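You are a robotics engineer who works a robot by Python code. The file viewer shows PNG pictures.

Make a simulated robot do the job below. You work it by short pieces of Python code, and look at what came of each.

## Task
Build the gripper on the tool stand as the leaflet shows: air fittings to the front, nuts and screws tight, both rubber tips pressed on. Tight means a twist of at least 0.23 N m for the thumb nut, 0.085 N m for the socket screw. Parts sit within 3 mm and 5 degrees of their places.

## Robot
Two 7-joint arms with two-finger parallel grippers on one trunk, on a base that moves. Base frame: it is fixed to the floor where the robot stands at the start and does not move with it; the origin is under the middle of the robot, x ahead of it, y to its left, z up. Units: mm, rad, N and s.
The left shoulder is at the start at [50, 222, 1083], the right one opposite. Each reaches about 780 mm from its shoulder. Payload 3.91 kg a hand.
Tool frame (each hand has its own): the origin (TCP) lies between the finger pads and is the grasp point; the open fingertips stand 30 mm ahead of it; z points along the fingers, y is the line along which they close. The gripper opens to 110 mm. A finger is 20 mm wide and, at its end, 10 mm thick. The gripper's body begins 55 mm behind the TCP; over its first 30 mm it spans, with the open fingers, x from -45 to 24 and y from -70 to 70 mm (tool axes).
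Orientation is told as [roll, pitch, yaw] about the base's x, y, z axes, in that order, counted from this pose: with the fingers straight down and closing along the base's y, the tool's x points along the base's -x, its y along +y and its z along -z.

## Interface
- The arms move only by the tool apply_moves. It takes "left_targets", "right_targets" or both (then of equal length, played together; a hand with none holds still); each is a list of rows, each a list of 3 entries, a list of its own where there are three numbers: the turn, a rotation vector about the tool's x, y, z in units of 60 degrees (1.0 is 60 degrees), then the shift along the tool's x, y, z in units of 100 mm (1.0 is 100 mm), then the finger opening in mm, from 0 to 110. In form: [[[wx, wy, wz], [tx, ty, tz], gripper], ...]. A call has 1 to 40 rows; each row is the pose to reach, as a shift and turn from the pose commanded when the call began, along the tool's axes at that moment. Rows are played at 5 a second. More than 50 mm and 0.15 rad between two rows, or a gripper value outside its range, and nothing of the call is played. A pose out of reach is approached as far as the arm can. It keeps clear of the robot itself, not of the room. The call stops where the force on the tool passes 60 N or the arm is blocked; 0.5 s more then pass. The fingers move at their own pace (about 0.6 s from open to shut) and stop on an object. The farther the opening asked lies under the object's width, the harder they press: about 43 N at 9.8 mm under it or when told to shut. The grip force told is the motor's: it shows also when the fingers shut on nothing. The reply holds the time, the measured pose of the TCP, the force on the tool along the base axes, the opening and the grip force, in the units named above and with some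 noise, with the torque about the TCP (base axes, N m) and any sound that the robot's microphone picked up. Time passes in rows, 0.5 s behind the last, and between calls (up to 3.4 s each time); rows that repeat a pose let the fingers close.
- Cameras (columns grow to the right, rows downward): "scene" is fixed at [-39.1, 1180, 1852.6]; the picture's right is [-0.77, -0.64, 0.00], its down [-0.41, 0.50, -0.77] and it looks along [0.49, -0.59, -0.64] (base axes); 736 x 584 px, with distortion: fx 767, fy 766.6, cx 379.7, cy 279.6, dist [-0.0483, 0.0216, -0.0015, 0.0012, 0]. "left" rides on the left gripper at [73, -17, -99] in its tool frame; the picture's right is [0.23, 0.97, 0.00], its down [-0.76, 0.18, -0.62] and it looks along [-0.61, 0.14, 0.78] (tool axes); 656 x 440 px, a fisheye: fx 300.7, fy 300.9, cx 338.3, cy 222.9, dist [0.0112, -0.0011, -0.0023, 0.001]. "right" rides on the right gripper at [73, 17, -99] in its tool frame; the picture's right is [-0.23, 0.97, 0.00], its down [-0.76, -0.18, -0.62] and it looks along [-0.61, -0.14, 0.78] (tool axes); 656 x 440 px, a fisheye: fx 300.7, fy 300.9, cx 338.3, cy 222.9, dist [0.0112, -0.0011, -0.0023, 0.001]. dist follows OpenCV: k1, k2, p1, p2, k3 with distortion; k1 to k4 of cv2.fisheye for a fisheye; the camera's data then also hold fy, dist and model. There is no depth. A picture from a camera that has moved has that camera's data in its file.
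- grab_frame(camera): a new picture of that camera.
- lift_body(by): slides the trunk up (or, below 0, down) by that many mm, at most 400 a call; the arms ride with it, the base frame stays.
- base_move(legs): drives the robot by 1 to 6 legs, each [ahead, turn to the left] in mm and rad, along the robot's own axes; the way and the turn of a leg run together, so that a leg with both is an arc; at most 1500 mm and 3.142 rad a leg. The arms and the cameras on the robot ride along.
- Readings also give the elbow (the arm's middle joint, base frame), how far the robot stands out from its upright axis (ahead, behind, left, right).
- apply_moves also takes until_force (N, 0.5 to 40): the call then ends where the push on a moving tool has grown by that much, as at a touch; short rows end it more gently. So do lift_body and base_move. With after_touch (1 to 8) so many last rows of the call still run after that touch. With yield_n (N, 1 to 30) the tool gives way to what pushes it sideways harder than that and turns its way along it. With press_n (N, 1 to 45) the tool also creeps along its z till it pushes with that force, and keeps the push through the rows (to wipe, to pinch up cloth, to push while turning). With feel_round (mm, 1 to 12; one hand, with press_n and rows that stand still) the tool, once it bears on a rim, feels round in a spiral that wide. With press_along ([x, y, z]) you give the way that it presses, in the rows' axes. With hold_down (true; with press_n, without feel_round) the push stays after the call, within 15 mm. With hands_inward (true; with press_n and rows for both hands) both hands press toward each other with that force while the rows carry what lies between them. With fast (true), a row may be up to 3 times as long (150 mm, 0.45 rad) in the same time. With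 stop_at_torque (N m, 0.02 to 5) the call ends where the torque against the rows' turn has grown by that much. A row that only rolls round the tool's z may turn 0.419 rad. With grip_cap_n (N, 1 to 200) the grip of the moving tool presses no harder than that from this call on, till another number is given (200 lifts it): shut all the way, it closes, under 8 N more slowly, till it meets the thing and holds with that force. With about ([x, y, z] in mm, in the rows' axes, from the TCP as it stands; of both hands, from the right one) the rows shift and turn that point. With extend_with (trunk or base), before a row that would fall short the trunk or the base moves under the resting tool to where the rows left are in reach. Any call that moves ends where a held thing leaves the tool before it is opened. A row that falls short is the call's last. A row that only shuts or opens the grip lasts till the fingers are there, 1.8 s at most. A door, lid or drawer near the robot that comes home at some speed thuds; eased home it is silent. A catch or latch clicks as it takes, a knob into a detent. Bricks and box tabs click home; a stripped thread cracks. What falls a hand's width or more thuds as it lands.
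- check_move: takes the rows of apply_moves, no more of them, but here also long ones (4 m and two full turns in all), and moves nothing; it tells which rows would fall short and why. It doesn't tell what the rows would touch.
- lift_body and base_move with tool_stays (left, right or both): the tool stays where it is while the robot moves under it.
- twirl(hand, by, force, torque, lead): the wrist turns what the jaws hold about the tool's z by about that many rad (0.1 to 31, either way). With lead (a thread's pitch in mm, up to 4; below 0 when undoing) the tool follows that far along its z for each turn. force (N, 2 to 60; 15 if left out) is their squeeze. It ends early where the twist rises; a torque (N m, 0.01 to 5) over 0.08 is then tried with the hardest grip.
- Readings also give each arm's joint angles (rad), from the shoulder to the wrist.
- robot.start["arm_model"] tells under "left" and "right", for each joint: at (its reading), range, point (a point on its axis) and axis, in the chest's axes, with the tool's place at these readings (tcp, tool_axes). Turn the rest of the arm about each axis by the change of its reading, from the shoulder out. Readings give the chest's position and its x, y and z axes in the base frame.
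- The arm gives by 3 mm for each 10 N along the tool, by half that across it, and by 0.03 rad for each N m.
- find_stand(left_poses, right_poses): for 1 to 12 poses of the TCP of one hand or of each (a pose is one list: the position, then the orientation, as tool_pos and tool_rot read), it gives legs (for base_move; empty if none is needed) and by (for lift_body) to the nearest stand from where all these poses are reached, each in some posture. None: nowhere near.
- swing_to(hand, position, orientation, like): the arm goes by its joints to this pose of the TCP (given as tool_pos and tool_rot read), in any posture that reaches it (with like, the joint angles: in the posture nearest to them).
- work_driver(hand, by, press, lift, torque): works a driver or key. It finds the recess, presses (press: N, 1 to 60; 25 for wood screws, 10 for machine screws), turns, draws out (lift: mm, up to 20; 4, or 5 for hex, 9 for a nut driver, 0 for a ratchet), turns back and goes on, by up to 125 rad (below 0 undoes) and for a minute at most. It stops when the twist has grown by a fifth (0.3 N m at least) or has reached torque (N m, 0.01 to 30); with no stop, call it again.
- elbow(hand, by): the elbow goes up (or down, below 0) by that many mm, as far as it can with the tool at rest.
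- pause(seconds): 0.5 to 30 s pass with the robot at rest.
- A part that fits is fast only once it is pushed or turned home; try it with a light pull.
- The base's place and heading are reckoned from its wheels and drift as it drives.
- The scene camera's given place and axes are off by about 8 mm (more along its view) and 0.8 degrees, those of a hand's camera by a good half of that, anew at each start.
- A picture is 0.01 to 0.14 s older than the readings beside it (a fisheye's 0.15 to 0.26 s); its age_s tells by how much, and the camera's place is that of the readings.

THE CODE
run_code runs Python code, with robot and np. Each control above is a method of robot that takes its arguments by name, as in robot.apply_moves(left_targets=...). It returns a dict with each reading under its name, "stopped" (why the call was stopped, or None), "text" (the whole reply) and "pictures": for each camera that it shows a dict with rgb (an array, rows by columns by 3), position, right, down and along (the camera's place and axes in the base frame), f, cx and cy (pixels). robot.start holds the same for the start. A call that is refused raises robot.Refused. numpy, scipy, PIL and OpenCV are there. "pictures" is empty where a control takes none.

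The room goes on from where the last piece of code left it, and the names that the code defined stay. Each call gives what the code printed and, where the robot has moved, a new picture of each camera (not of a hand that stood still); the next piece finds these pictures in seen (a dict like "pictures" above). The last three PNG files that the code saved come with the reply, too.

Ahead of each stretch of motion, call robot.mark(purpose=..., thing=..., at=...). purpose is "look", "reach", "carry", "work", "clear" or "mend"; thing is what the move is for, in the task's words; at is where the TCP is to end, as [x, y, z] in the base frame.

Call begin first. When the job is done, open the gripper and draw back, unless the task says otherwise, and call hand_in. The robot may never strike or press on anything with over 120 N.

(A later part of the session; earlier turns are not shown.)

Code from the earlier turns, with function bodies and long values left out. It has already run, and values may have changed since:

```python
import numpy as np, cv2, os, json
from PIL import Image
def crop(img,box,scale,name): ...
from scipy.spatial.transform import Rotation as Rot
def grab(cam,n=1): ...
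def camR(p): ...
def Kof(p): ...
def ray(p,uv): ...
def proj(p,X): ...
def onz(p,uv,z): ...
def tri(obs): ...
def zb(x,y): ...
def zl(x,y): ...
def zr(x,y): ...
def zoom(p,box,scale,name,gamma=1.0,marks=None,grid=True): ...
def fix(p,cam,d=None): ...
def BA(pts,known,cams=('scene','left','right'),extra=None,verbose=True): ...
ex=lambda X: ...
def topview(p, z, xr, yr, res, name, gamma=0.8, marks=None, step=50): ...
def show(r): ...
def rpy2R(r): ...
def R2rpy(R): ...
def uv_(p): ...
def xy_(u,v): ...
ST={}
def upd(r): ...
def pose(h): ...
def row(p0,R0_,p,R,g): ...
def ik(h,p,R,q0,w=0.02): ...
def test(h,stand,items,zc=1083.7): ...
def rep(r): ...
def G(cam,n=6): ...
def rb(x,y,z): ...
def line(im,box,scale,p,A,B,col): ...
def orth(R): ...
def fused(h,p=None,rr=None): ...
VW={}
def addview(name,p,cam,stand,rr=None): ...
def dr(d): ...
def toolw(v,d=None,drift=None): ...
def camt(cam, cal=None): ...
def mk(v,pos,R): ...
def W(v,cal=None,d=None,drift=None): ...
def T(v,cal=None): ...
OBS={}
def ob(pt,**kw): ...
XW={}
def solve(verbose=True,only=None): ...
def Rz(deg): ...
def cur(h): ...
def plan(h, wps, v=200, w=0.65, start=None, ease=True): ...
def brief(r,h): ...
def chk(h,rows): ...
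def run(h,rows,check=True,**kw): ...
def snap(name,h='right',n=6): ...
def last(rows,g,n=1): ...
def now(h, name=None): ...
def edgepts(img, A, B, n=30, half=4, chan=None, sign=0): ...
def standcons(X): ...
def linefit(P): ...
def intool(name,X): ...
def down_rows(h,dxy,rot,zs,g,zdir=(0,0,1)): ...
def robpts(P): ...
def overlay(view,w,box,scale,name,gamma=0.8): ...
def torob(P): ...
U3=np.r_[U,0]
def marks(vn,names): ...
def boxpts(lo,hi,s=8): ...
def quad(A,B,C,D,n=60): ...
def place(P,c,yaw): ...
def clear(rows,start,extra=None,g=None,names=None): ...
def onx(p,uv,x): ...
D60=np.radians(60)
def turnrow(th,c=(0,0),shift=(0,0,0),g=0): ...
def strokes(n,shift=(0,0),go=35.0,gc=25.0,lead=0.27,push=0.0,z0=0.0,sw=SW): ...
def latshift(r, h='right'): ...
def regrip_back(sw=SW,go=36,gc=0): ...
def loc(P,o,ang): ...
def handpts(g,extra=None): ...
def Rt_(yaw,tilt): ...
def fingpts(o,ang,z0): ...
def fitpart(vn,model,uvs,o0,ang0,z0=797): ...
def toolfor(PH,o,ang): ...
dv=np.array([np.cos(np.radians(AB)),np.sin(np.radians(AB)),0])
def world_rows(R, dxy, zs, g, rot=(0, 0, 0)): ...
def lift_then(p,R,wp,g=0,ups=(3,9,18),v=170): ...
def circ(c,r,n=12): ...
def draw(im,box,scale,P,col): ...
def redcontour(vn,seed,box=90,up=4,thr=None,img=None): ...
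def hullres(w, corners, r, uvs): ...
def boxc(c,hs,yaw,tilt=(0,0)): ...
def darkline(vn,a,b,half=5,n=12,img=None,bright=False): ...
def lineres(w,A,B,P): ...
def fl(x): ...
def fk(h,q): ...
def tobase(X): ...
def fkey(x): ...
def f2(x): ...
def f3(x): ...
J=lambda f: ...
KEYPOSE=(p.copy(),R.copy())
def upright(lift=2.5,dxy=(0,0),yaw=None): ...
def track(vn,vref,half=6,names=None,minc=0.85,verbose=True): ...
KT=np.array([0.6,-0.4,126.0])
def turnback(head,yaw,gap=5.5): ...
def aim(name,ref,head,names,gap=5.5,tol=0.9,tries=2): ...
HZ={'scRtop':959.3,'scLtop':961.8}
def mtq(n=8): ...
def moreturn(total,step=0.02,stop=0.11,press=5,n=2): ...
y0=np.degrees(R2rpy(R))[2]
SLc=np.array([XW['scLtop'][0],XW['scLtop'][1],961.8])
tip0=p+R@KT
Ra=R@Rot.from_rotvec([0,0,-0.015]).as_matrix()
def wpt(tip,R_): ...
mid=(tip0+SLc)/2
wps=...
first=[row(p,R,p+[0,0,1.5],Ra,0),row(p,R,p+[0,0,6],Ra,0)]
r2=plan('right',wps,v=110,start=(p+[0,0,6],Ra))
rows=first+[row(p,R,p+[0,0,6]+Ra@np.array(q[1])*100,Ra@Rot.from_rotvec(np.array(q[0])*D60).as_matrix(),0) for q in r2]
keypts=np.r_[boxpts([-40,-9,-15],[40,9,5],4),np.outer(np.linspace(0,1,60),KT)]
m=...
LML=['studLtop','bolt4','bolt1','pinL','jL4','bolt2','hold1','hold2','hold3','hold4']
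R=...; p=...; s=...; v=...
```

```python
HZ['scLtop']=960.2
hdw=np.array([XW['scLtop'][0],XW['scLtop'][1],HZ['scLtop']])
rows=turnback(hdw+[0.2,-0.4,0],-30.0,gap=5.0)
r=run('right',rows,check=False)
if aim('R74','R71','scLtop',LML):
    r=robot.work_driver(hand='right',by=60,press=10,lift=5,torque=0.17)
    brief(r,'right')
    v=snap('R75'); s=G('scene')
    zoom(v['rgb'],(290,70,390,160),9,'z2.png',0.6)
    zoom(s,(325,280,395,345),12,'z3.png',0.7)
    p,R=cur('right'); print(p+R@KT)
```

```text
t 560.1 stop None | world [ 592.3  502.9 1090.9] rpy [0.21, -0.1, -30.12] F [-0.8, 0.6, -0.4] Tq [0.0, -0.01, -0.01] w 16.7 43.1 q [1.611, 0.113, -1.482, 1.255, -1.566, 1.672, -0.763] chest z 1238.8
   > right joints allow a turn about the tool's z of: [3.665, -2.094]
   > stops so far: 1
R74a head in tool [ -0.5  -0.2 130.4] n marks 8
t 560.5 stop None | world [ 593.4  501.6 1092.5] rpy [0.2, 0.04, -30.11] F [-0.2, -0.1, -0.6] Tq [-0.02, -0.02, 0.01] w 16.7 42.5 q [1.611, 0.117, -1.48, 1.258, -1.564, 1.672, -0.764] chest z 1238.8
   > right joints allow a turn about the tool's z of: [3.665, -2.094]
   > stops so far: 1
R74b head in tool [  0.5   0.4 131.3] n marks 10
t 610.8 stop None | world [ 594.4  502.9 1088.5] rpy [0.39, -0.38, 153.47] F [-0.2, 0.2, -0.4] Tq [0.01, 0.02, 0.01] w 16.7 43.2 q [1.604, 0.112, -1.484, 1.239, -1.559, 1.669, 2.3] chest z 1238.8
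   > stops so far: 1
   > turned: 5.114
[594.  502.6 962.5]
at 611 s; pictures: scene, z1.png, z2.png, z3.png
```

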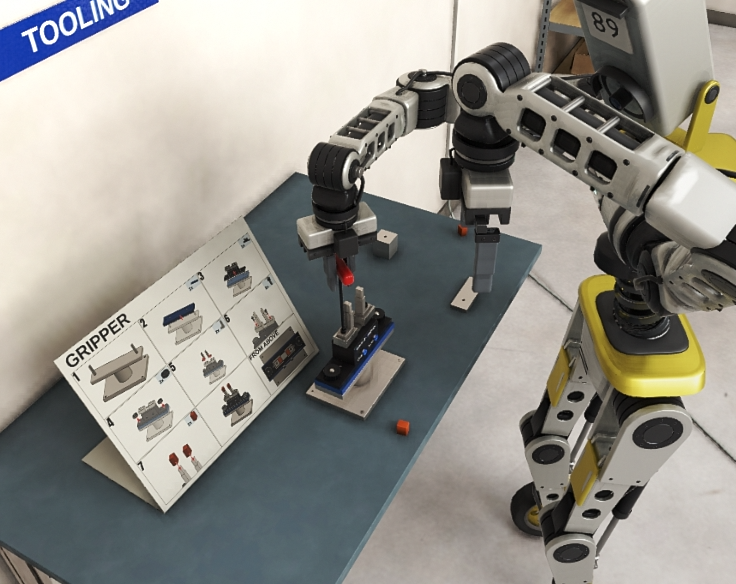

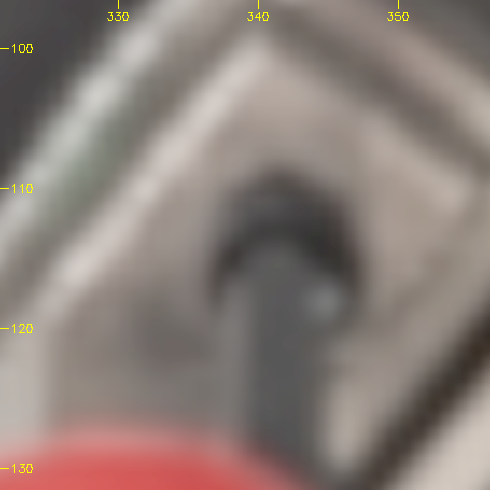

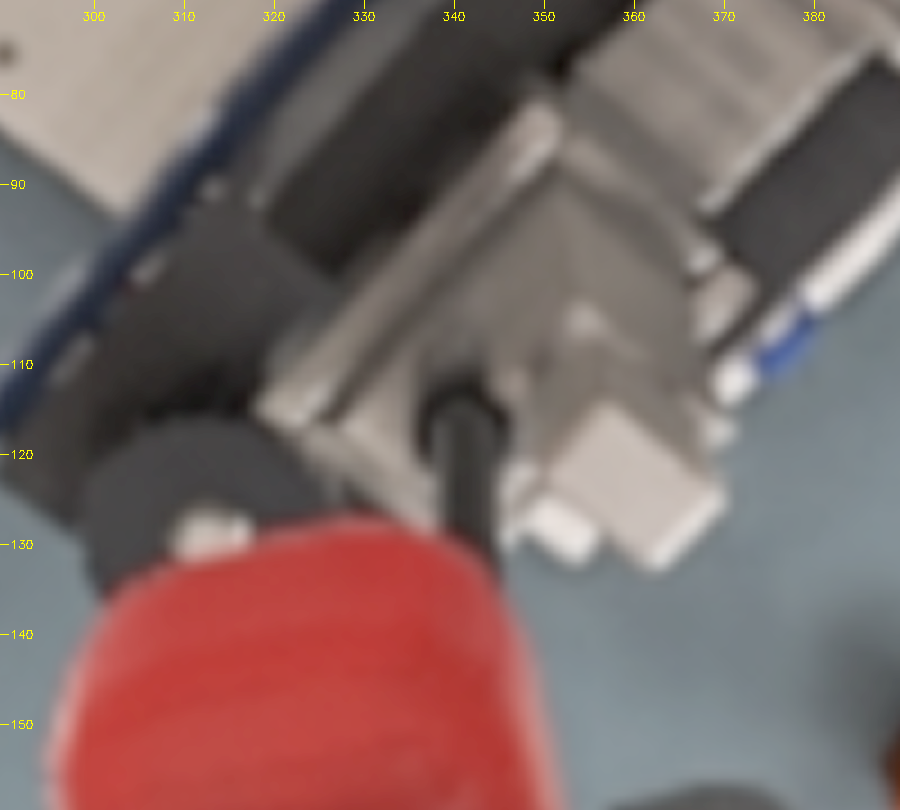

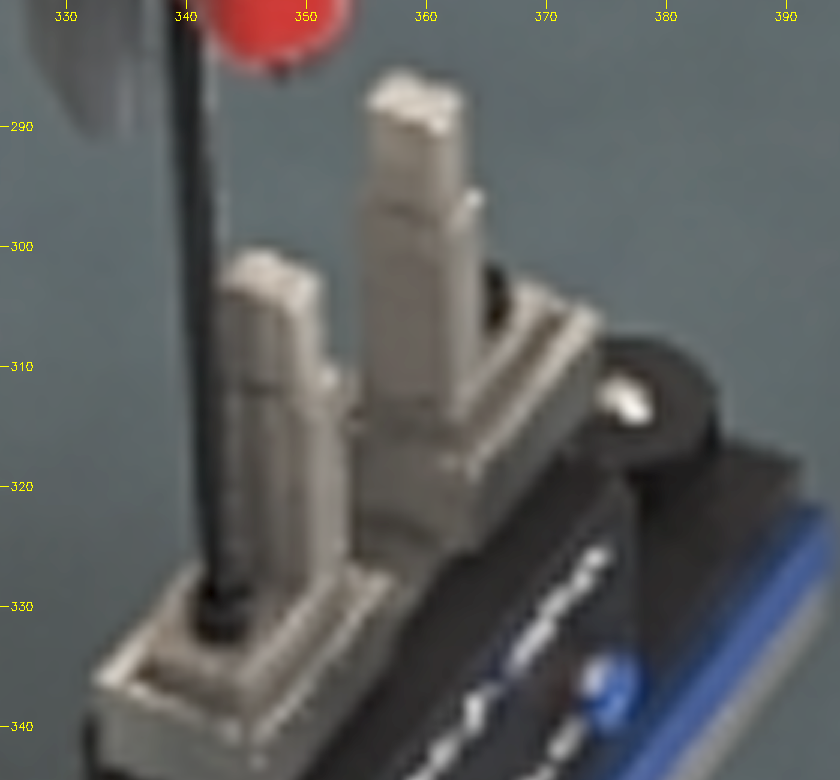

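```python
HZ['scLtop']=958.8
hdw=np.array([XW['scLtop'][0],XW['scLtop'][1],HZ['scLtop']])
rows=turnback(hdw+[0.9,-0.6,0],-27.0,gap=5.0)
r=run('right',rows,check=False)
if aim('R76','R71','scLtop',LML):
    r=robot.work_driver(hand='right',by=60,press=10,lift=5,torque=0.17)
    brief(r,'right')
    v=snap('R77'); s=G('scene')
    zoom(v['rgb'],(290,70,390,160),9,'z2.png',0.6)
    zoom(s,(325,280,395,345),12,'z3.png',0.7)
    p,R=cur('right'); print(p+R@KT)
```

```text
t 613.2 stop None | world [ 590.9  501.  1089.2] rpy [0.55, 0.28, -26.85] F [-0.2, 0.3, -0.6] Tq [-0.02, -0.03, -0.02] w 16.7 43.0 q [1.602, 0.127, -1.491, 1.279, -1.569, 1.649, -0.812] chest z 1243.0
   > right joints allow a turn about the tool's z of: [3.84, -2.094]
   > stops so far: 1
R76a head in tool [ -0.    0.  130.5] n marks 5
t 640.8 stop the twist has grown | world [ 591.4  503.7 1081.7] rpy [0.33, -0.34, -129.77] F [-0.2, -1.6, 0.0] Tq [-0.12, 0.07, 0.05] w 16.7 42.7 q [1.587, 0.108, -1.496, 1.244, -1.578, 1.656, 0.969] chest z 1242.8
   > stops so far: 1
   > turned: 4.189
   > stopped: the twist has grown
[591.6 503.4 955.7]
at 641 s; pictures: scene, right, left, z1.png, z2.png, z3.png
```

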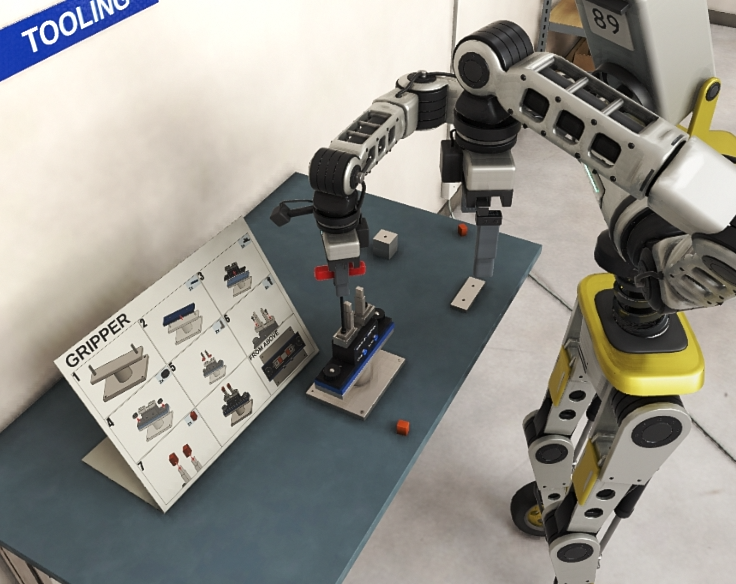

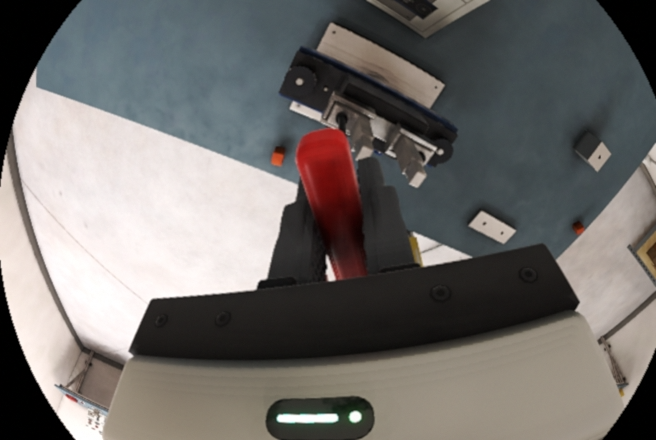

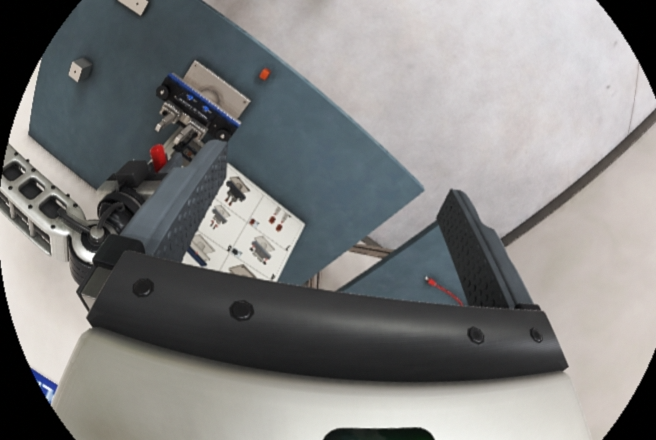

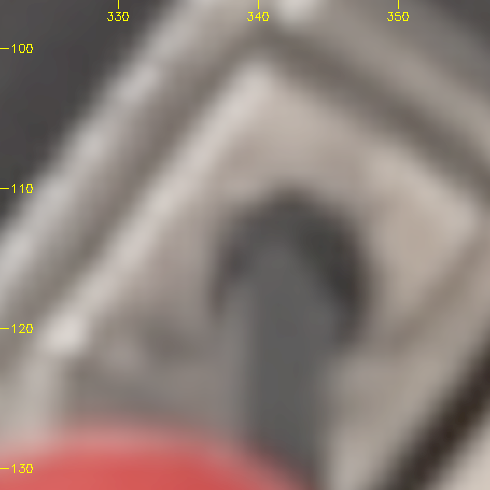

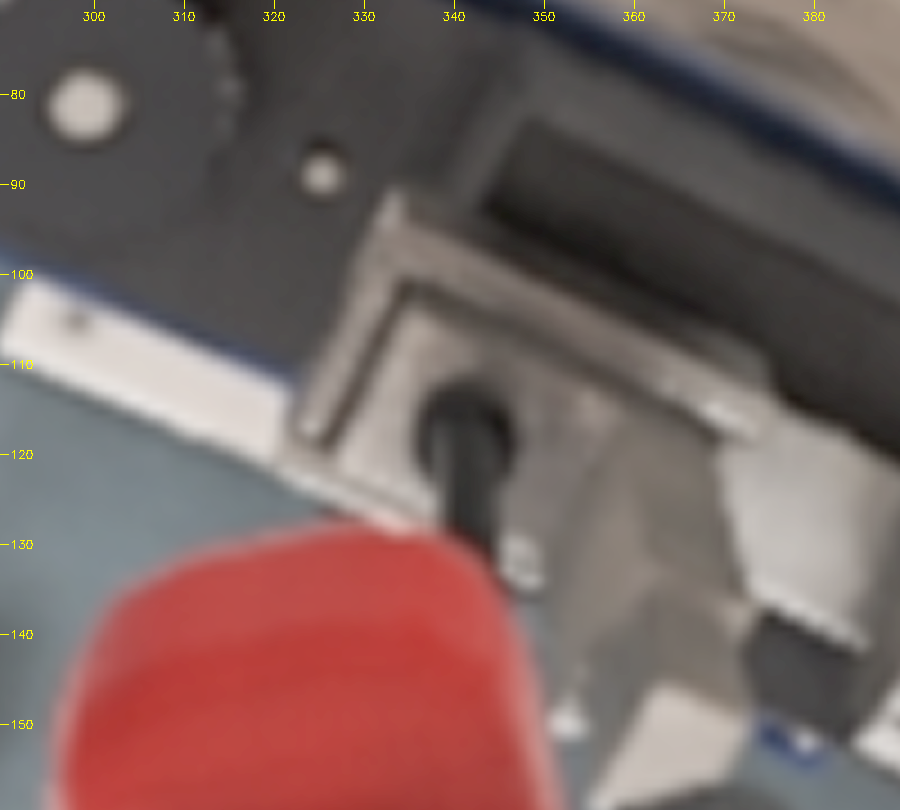

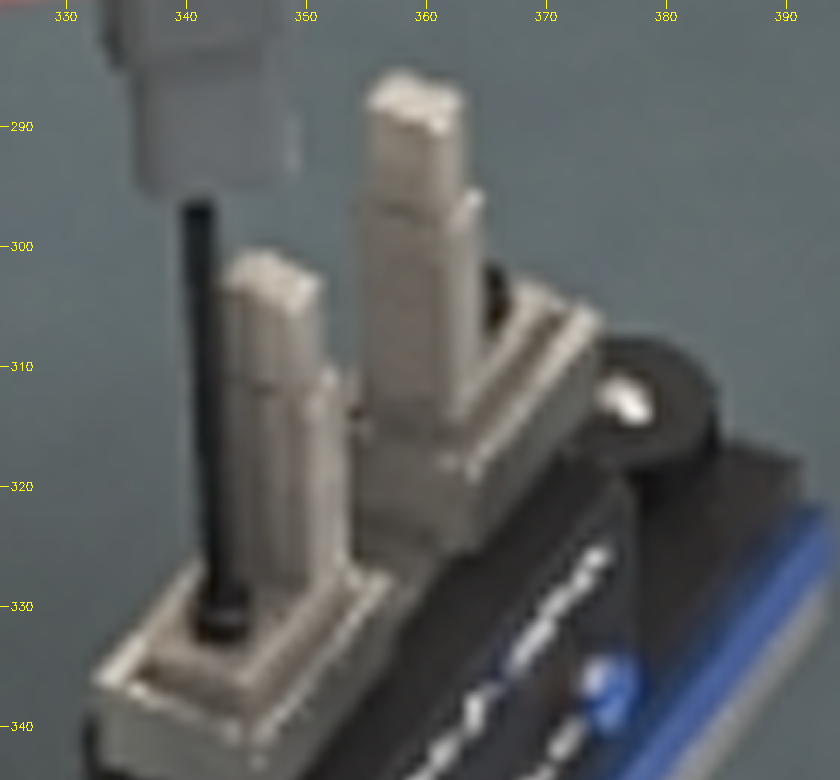

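```python
print(ST['left_tool_pos'],ST['left_wrist_force'])
moreturn(0.10,stop=0.16)
```

```text
[309.9, 565.4, 1351.1] [-0.5, 0.7, 0.5]
t 643.0 stop None | world [ 591.4  502.1 1080.5] rpy [0.11, 0.1, -135.54] F [0.3, -1.0, 5.5] Tq [-0.09, 0.02, 0.18] w 16.7 42.8 q [1.585, 0.113, -1.494, 1.257, -1.583, 1.651, 1.075] chest z 1243.0
   > right joints allow a turn about the tool's z of: [1.92, -4.014]
   > stops so far: 1
[0.18, 0.12, 0.05] 0.117 turned deg 5.77
at 644 s; pictures: scene, right
```

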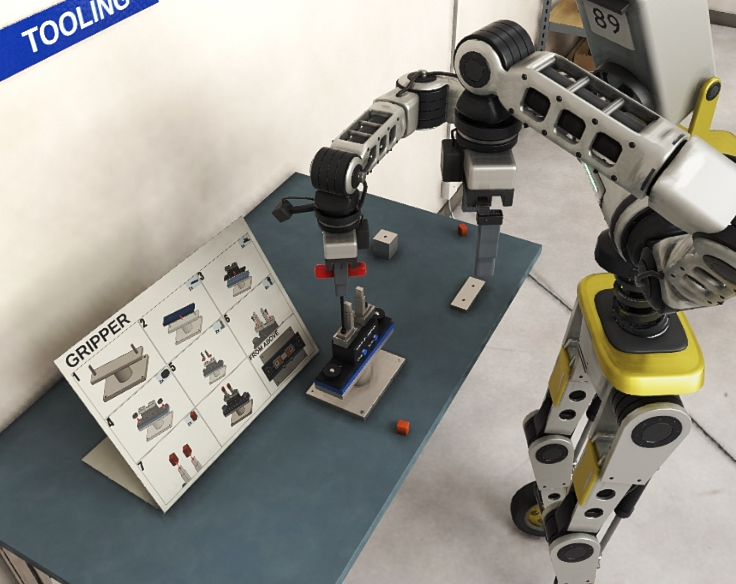

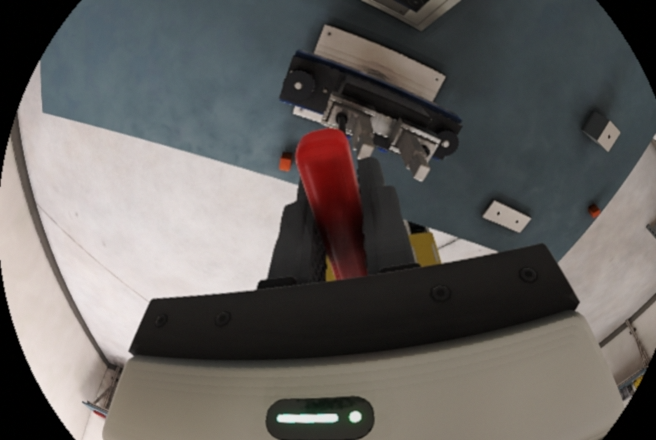

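```python
for i in range(3):
    g=robot.pause(seconds=0.5); print(g['right_wrist_torque'],g['right_mean force'],g['right_tool_pos'],g['right_tool_rot'],[l for l in g['text'].split('\n') if 'sound' in l.lower()])
```

```text
[-0.1, 0.04, 0.1] [0.15, -0.35, 5.51] [587.7, 497.2, 1079.8] [0.002, 0.002, -2.368] []
[-0.07, 0.04, 0.11] [-0.17, -0.36, 5.93] [587.7, 497.2, 1079.8] [0.001, 0.002, -2.37] []
[-0.06, -0.01, 0.09] [-0.26, -0.51, 5.17] [587.7, 497.2, 1079.8] [0.002, 0.002, -2.368] []
at 646 s; pictures: scene
```

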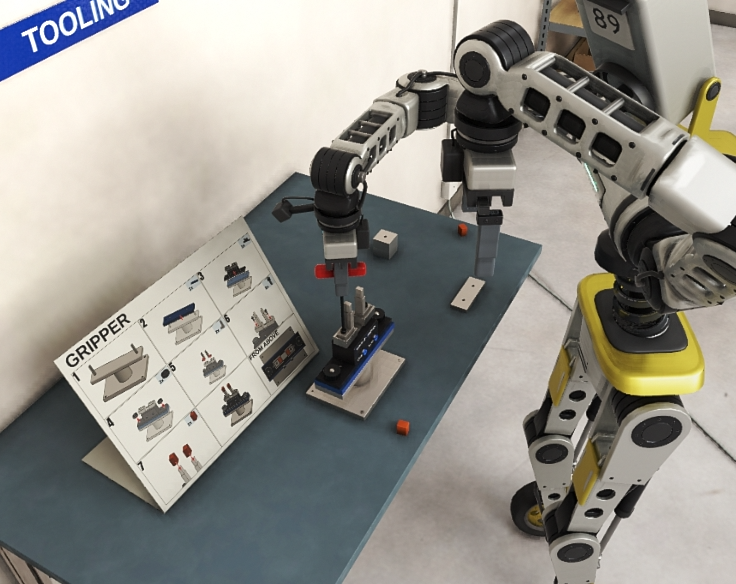

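```python
moreturn(0.09,step=0.0225,stop=0.12,n=3)
```

```text
t 647.1 stop None | world [ 591.7  501.8 1080.4] rpy [-0.0, 0.15, -140.34] F [0.2, -0.6, 3.1] Tq [-0.05, 0.02, 0.21] w 16.7 43.1 q [1.585, 0.117, -1.494, 1.26, -1.583, 1.649, 1.159] chest z 1243.0
   > right joints allow a turn about the tool's z of: [1.745, -4.014]
   > stops so far: 1
[0.21, 0.11, 0.15, 0.12] 0.148 turned deg 4.8
at 649 s; pictures: scene, right
```

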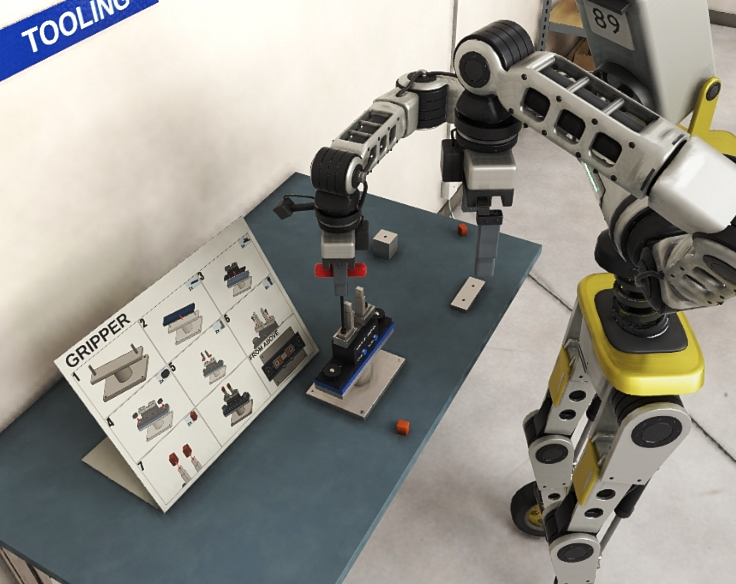

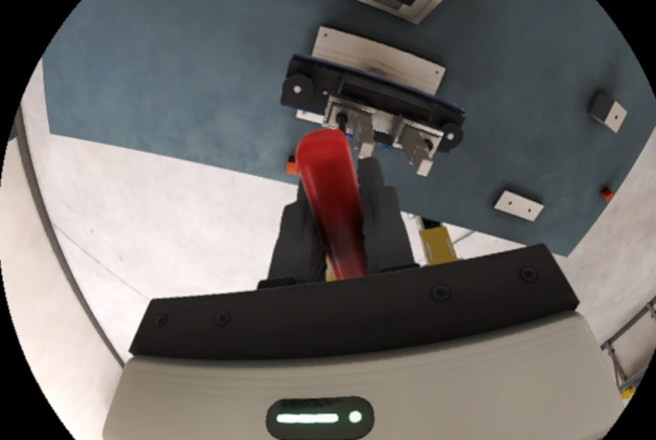

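```python
v=snap('R78')
p,R=cur('right'); y0=np.degrees(R2rpy(R))[2]; tip0=p+R@KT
Ra=R@Rot.from_rotvec([0,0,-0.015]).as_matrix()
KH=XW['keyhole'].copy(); Rk=Rz(-79.3)
wps=[wpt(tip0+[0,0,22]+dv*1.5,Rz(y0+3)),wpt(tip0+[0,0,55]+U3*22+dv*2,Rz(y0+12)),wpt(tip0+[0,0,68]+U3*50-dv*50,Rz(y0+25)),wpt([745,260,965],Rz(-88)),wpt(KH+[-2,5,45],Rk),wpt(KH+[0,0,9],Rk)]
first=[row(p,R,p+[0,0,1.5],Ra,0),row(p,R,p+[0,0,6],Ra,0)]
r2=plan('right',wps,v=190,start=(p+[0,0,6],Ra))
rows=first+[row(p,R,p+[0,0,6]+Ra@np.array(q[1])*100,Ra@Rot.from_rotvec(np.array(q[0])*D60).as_matrix(),0) for q in r2]
clear(rows[2:],(p,R),extra=keypts,g=17,names=['leaflet','body','nuts','fL','fR'])
print([ (p+R@np.array(q[1])*100+R@Rot.from_rotvec(np.array(q[0])*D60).as_matrix()@KT).round().tolist() for q in rows])
robot.mark(purpose='carry',thing='hex key back to its block',at=tobase(KEYPOSE[0]))
r=run('right',rows)
if r:
    v=snap('R79'); s=G('scene')
    m=marks('R79',['keyhole','bkA','bkB','bkC'])
    zoom(v['rgb'],(295,75,380,150),10,'z1.png',0.6,m)
    zoom(s,(360,200,410,262),12,'z2.png',0.8)
```

```text
clearance 16 {'leaflet': (136, 5), 'body': (28, 0), 'nuts': (78, 0), 'fL': (12, 0), 'fR': (47, 3)}
[[592.0, 503.0, 956.0], [592.0, 503.0, 960.0], [592.0, 504.0, 974.0], [607.0, 508.0, 1005.0], [629.0, 497.0, 1017.0], [650.0, 463.0, 1022.0], [669.0, 432.0, 1020.0], [685.0, 399.0, 1013.0], [701.0, 364.0, 1004.0], [716.0, 328.0, 992.0], [731.0, 293.0, 979.0], [745.0, 260.0, 965.0], [760.0, 225.0, 950.0], [775.0, 188.0, 932.0], [787.0, 157.0, 910.0], [793.0, 142.0, 883.0], [795.0, 139.0, 860.0], [795.0, 138.0, 852.0]]
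t 652.8 stop None | world [793.3 136.4 977.3] rpy [-0.19, -0.44, -80.09] F [0.4, -0.3, -0.3] Tq [-0.01, 0.0, 0.01] w 16.7 43.2 q [1.279, 1.314, -1.477, 1.787, -1.686, 1.41, -0.557] chest z 1243.0
   > right joints allow a turn about the tool's z of: [3.491, -2.443]
   > stops so far: 1
R79 {'keyhole': [343.6, 112.6], 'bkA': [313.1, 95.1], 'bkB': [363.9, 83.9], 'bkC': [373.2, 130.1]}
at 653 s; pictures: scene, right, z1.png, z2.png
```

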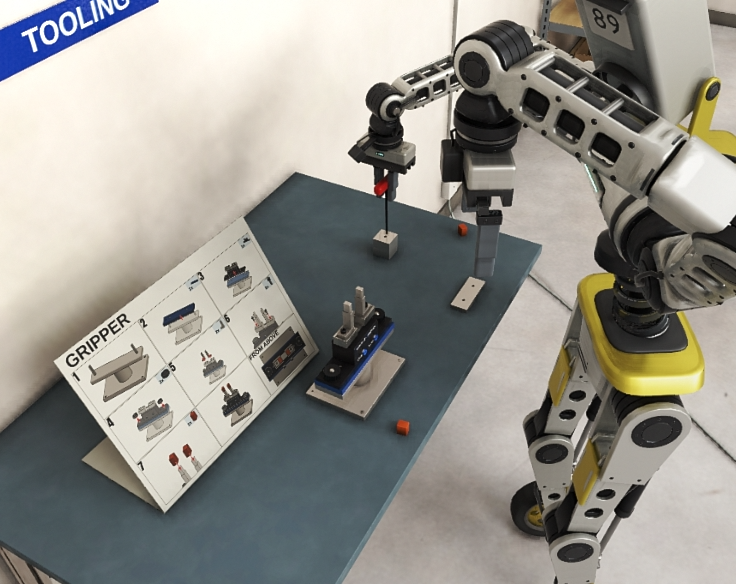

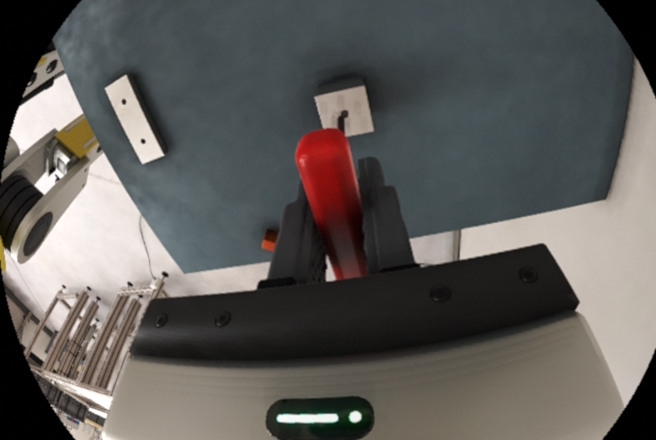

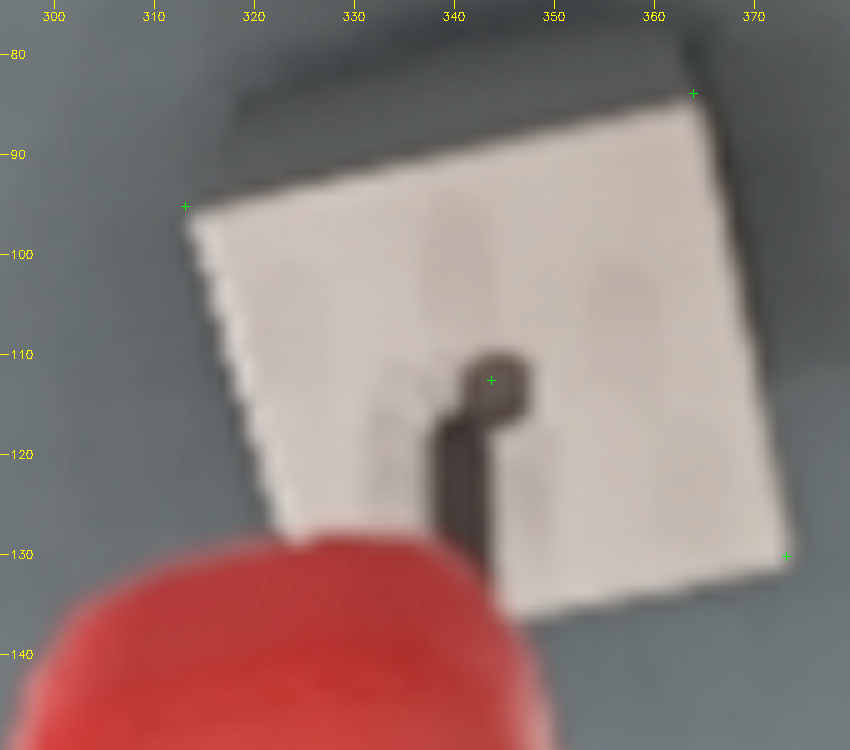

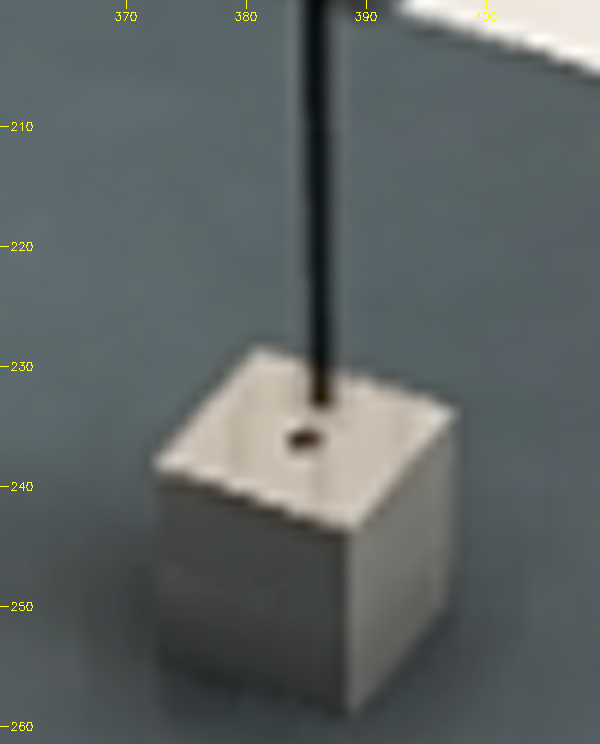

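```python
ob('keyhole',R79=(344.3,113.6));ob('bkA',R79=(313.2,96.0));ob('bkB',R79=(364.6,84.4));ob('bkC',R79=(373.9,131.2))
track('R79','R60',names=['hold1','hold2','hold3','hold4'],verbose=False); solve(verbose=False)
hz=842.3
hd=intool('R79',onz(W('R79'),np.array([344.3,113.6]),hz)); print(hd,intool('R79',XW['keyhole']))
t=T('R79'); d=ray(t,np.array([340.6,118.3])); o_=np.array(t['position']); print('tip',o_+d*(126-o_[2])/d[2])
p,R=cur('right')
tipw=p+R@(hd-[0,0,2.5]); Rn=Rz(-79.6)
q=row(p,R,tipw-Rn@KT,Rn,0)
rows=[[(np.array(q[0])*f).tolist(),(np.array(q[1])*f).tolist(),0] for f in (0.6,1)]
r=run('right',rows,check=False)
v=snap('R80'); s=G('scene')
zoom(v['rgb'],(322,97,357,132),20,'z1.png',0.6)
zoom(s,(370,220,400,250),20,'z2.png',0.8)
track('R80','R79',names=['bkA','bkB','bkC','hold1','hold2','hold3','hold4'],verbose=False); solve(verbose=False)
print(proj(W('R80'),XW['keyhole']),intool('R80',XW['keyhole']))
```

```text
[  0.8   2.6 134.7] [  1.1   2.6 134.5]
tip [  0.4  -0.5 126. ]
t 653.4 stop None | world [796.5 136.4 971.3] rpy [-0.04, 0.24, -79.54] F [0.0, 0.5, -0.9] Tq [0.01, -0.01, -0.01] w 16.7 43.1 q [1.265, 1.316, -1.48, 1.775, -1.686, 1.382, -0.579] chest z 1243.0
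   > right joints allow a turn about the tool's z of: [3.491, -2.269]
   > stops so far: 1
[341.6 116. ] [  1.1   0.4 129.2]
at 653 s; pictures: scene, right, z1.png, z2.png
```

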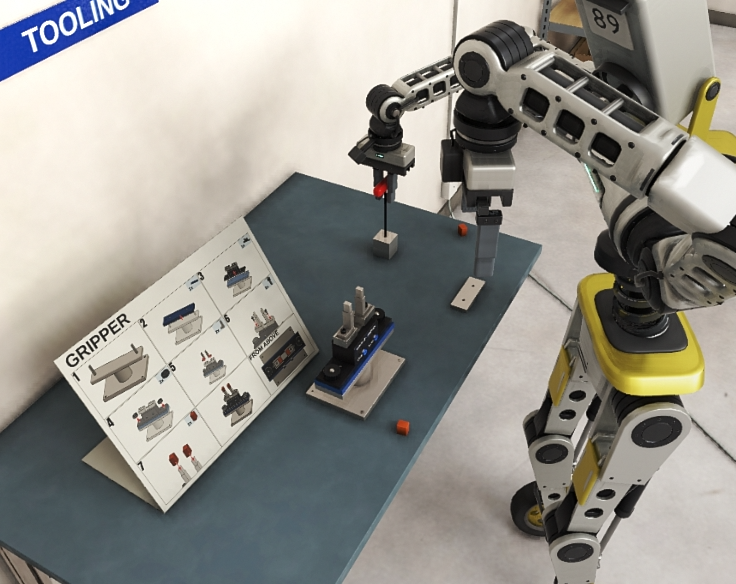

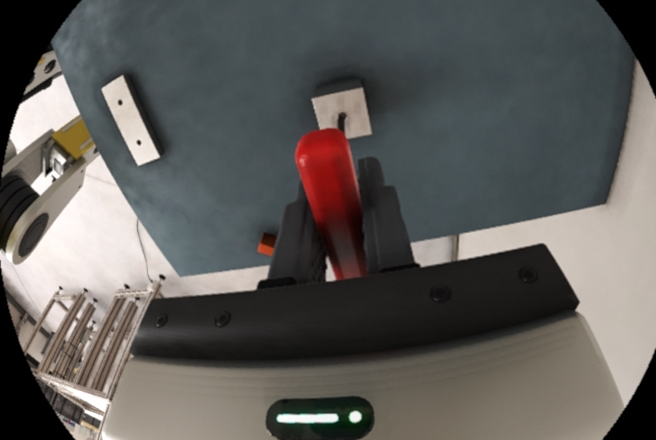

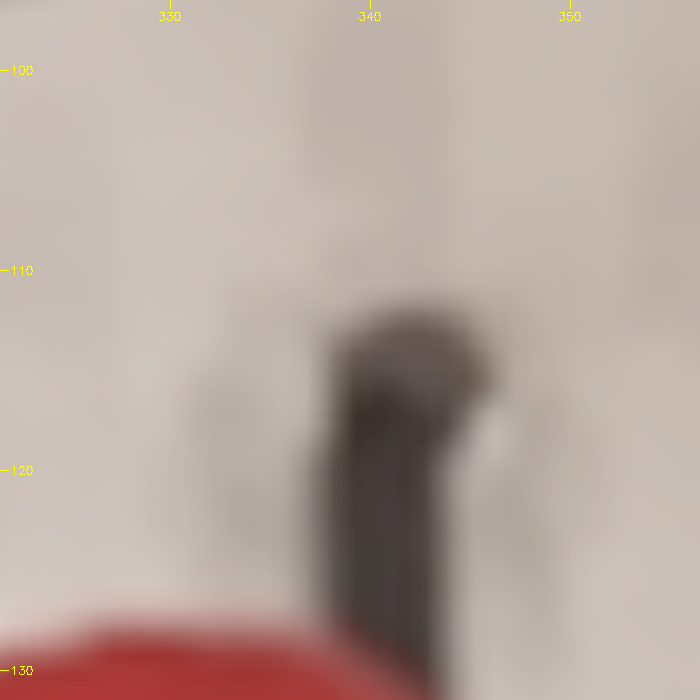

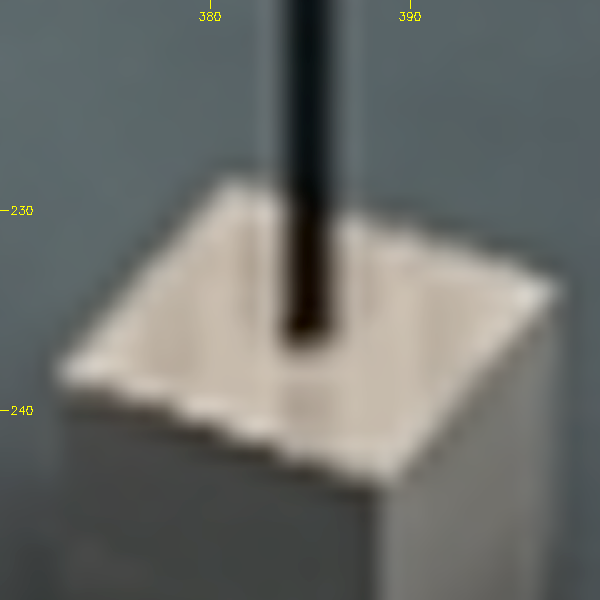

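```python
zs=[0.5,1.5,2.4,3.2,4,5,6.5,9,13,18,23,28,33,38,42,44.5,46,47,48,49]
r=run('right',down_rows('right',(0.9,1.1),(0,0,0),zs,0),check=False,until_force=4)
v=snap('R81')
zoom(v['rgb'],(295,75,385,165),9,'z1.png',0.6)
```

```text
t 658.0 stop stopped in row 20 (right hand): the force on the tool changed by as much as was asked; the commanded pose now lies on the row's line, as far along as the tool got | world [795.3 137.7 924. ] rpy [-0.05, 0.09, -79.43] F [-0.3, -1.2, -0.2] Tq [-0.1, -0.03, -0.02] w 16.7 42.9 q [1.271, 1.274, -1.618, 1.723, -1.712, 1.255, -0.572] chest z 1238.9
   > right joints allow a turn about the tool's z of: [3.491, -2.443]
   > stops so far: 1
   > stopped in row 20 (right hand): the force on the tool changed by as much as was asked; the commanded pose now lies on the row's line, as far along as the tool got
at 658 s; pictures: scene, right, z1.png
```

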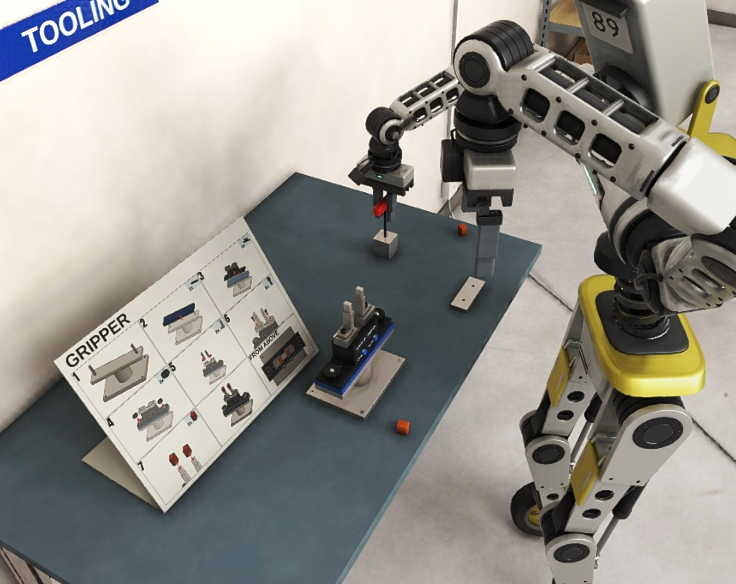

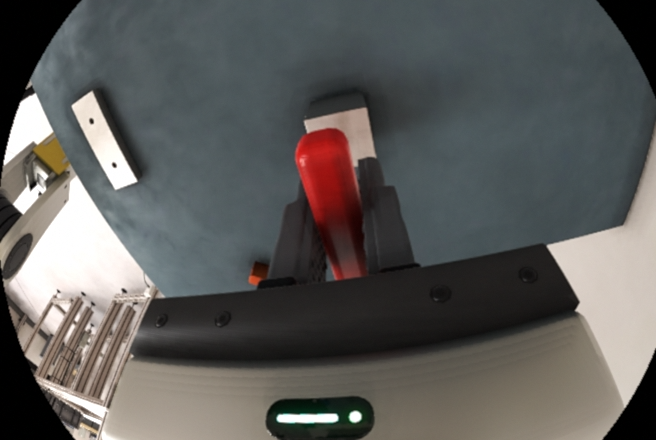

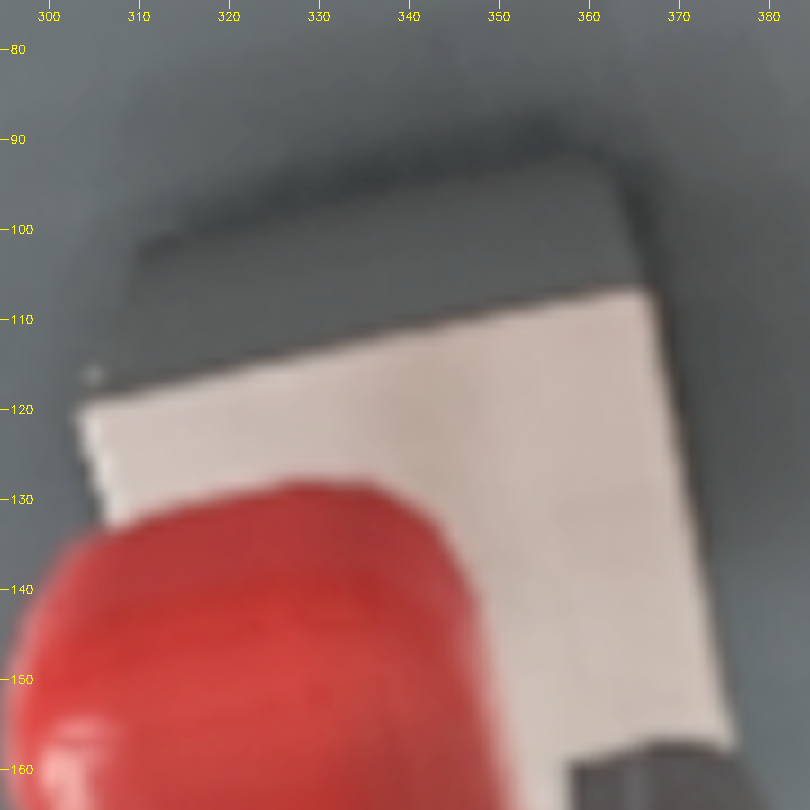

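```python
T1=np.array([460,507,810.]);T2=np.array([698,-25,810.])
def seenin(X,maxd=520):
    out=[]
    for n,v_ in VW.items():
        w=W(n); uv=proj(w,X); H,Wd=v_['rgb'].shape[:2]; dd=np.linalg.norm(X-w['position'])
        if 12<uv[0]<Wd-12 and 12<uv[1]<H-12 and (dd<maxd or n=='S0'):
            c=v_['rgb'][int(uv[1])-1:int(uv[1])+2,int(uv[0])-1:int(uv[0])+2].reshape(-1,3).mean(0)
            if c[0]>1.7*c[2] and c[0]>60: out.append((round(dd),n,uv))
    return sorted(out,key=lambda a:a[0])
def sheet(items,name,half=20,sc=6,cols=5):
    ims=[]
    for dd,n,uv in items:
        im=zoom(VW[n]['rgb'],(int(uv[0])-half,int(uv[1])-half,int(uv[0])+half,int(uv[1])+half),sc,None,0.7); cv2.putText(im,f'{n} {dd}',(60,half*2*sc-8),0,0.5,(255,255,255),1); ims.append(im)
    while len(ims)%cols: ims.append(ims[0]*0)
    Image.fromarray(np.vstack([np.hstack(ims[i:i+cols]) for i in range(0,len(ims),cols)])).save(name)
a=seenin(T1); b=seenin(T2,700); print([(x[0],x[1]) for x in a]); print([(x[0],x[1]) for x in b])
sheet(a[:3]+a[3::max(1,len(a)//12)][:12],'z1.png'); sheet(b[:15],'z2.png')
s=G('scene'); zoom(s,(130,400,240,515),8,'z3.png',0.9)
```

```text
[(237, 'R6'), (246, 'R28'), (258, 'R4'), (259, 'R11'), (262, 'R27'), (267, 'R30'), (267, 'R31'), (270, 'R5'), (283, 'R10'), (285, 'R32'), (296, 'R20'), (298, 'R19'), (300, 'R18'), (302, 'R17'), (311, 'R12'), (318, 'R55'), (326, 'R37'), (333, 'R54'), (338, 'R36'), (339, 'R33'), (344, 'R42'), (349, 'R50'), (359, 'R49'), (360, 'R48'), (364, 'R47'), (374, 'R56'), (383, 'R38'), (399, 'R43'), (420, 'R77'), (422, 'R78'), (428, 'R75'), (429, 'R69'), (429, 'R73'), (434, 'R70'), (450, 'R67'), (491, 'L2'), (504, 'R1'), (1339, 'S0')]
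[(283, 'R14'), (291, 'R13'), (291, 'R46'), (299, 'R45'), (334, 'R59'), (336, 'R81'), (367, 'R80'), (372, 'R79'), (377, 'R60'), (579, 'R1'), (590, 'R0'), (607, 'R70'), (619, 'R69'), (649, 'R68b'), (650, 'R68a'), (651, 'R66'), (652, 'R64'), (652, 'R65'), (654, 'R62'), (657, 'R61'), (676, 'R78'), (688, 'R77'), (1757, 'S0')]
at 658 s; pictures: z1.png, z2.png, z3.png
```

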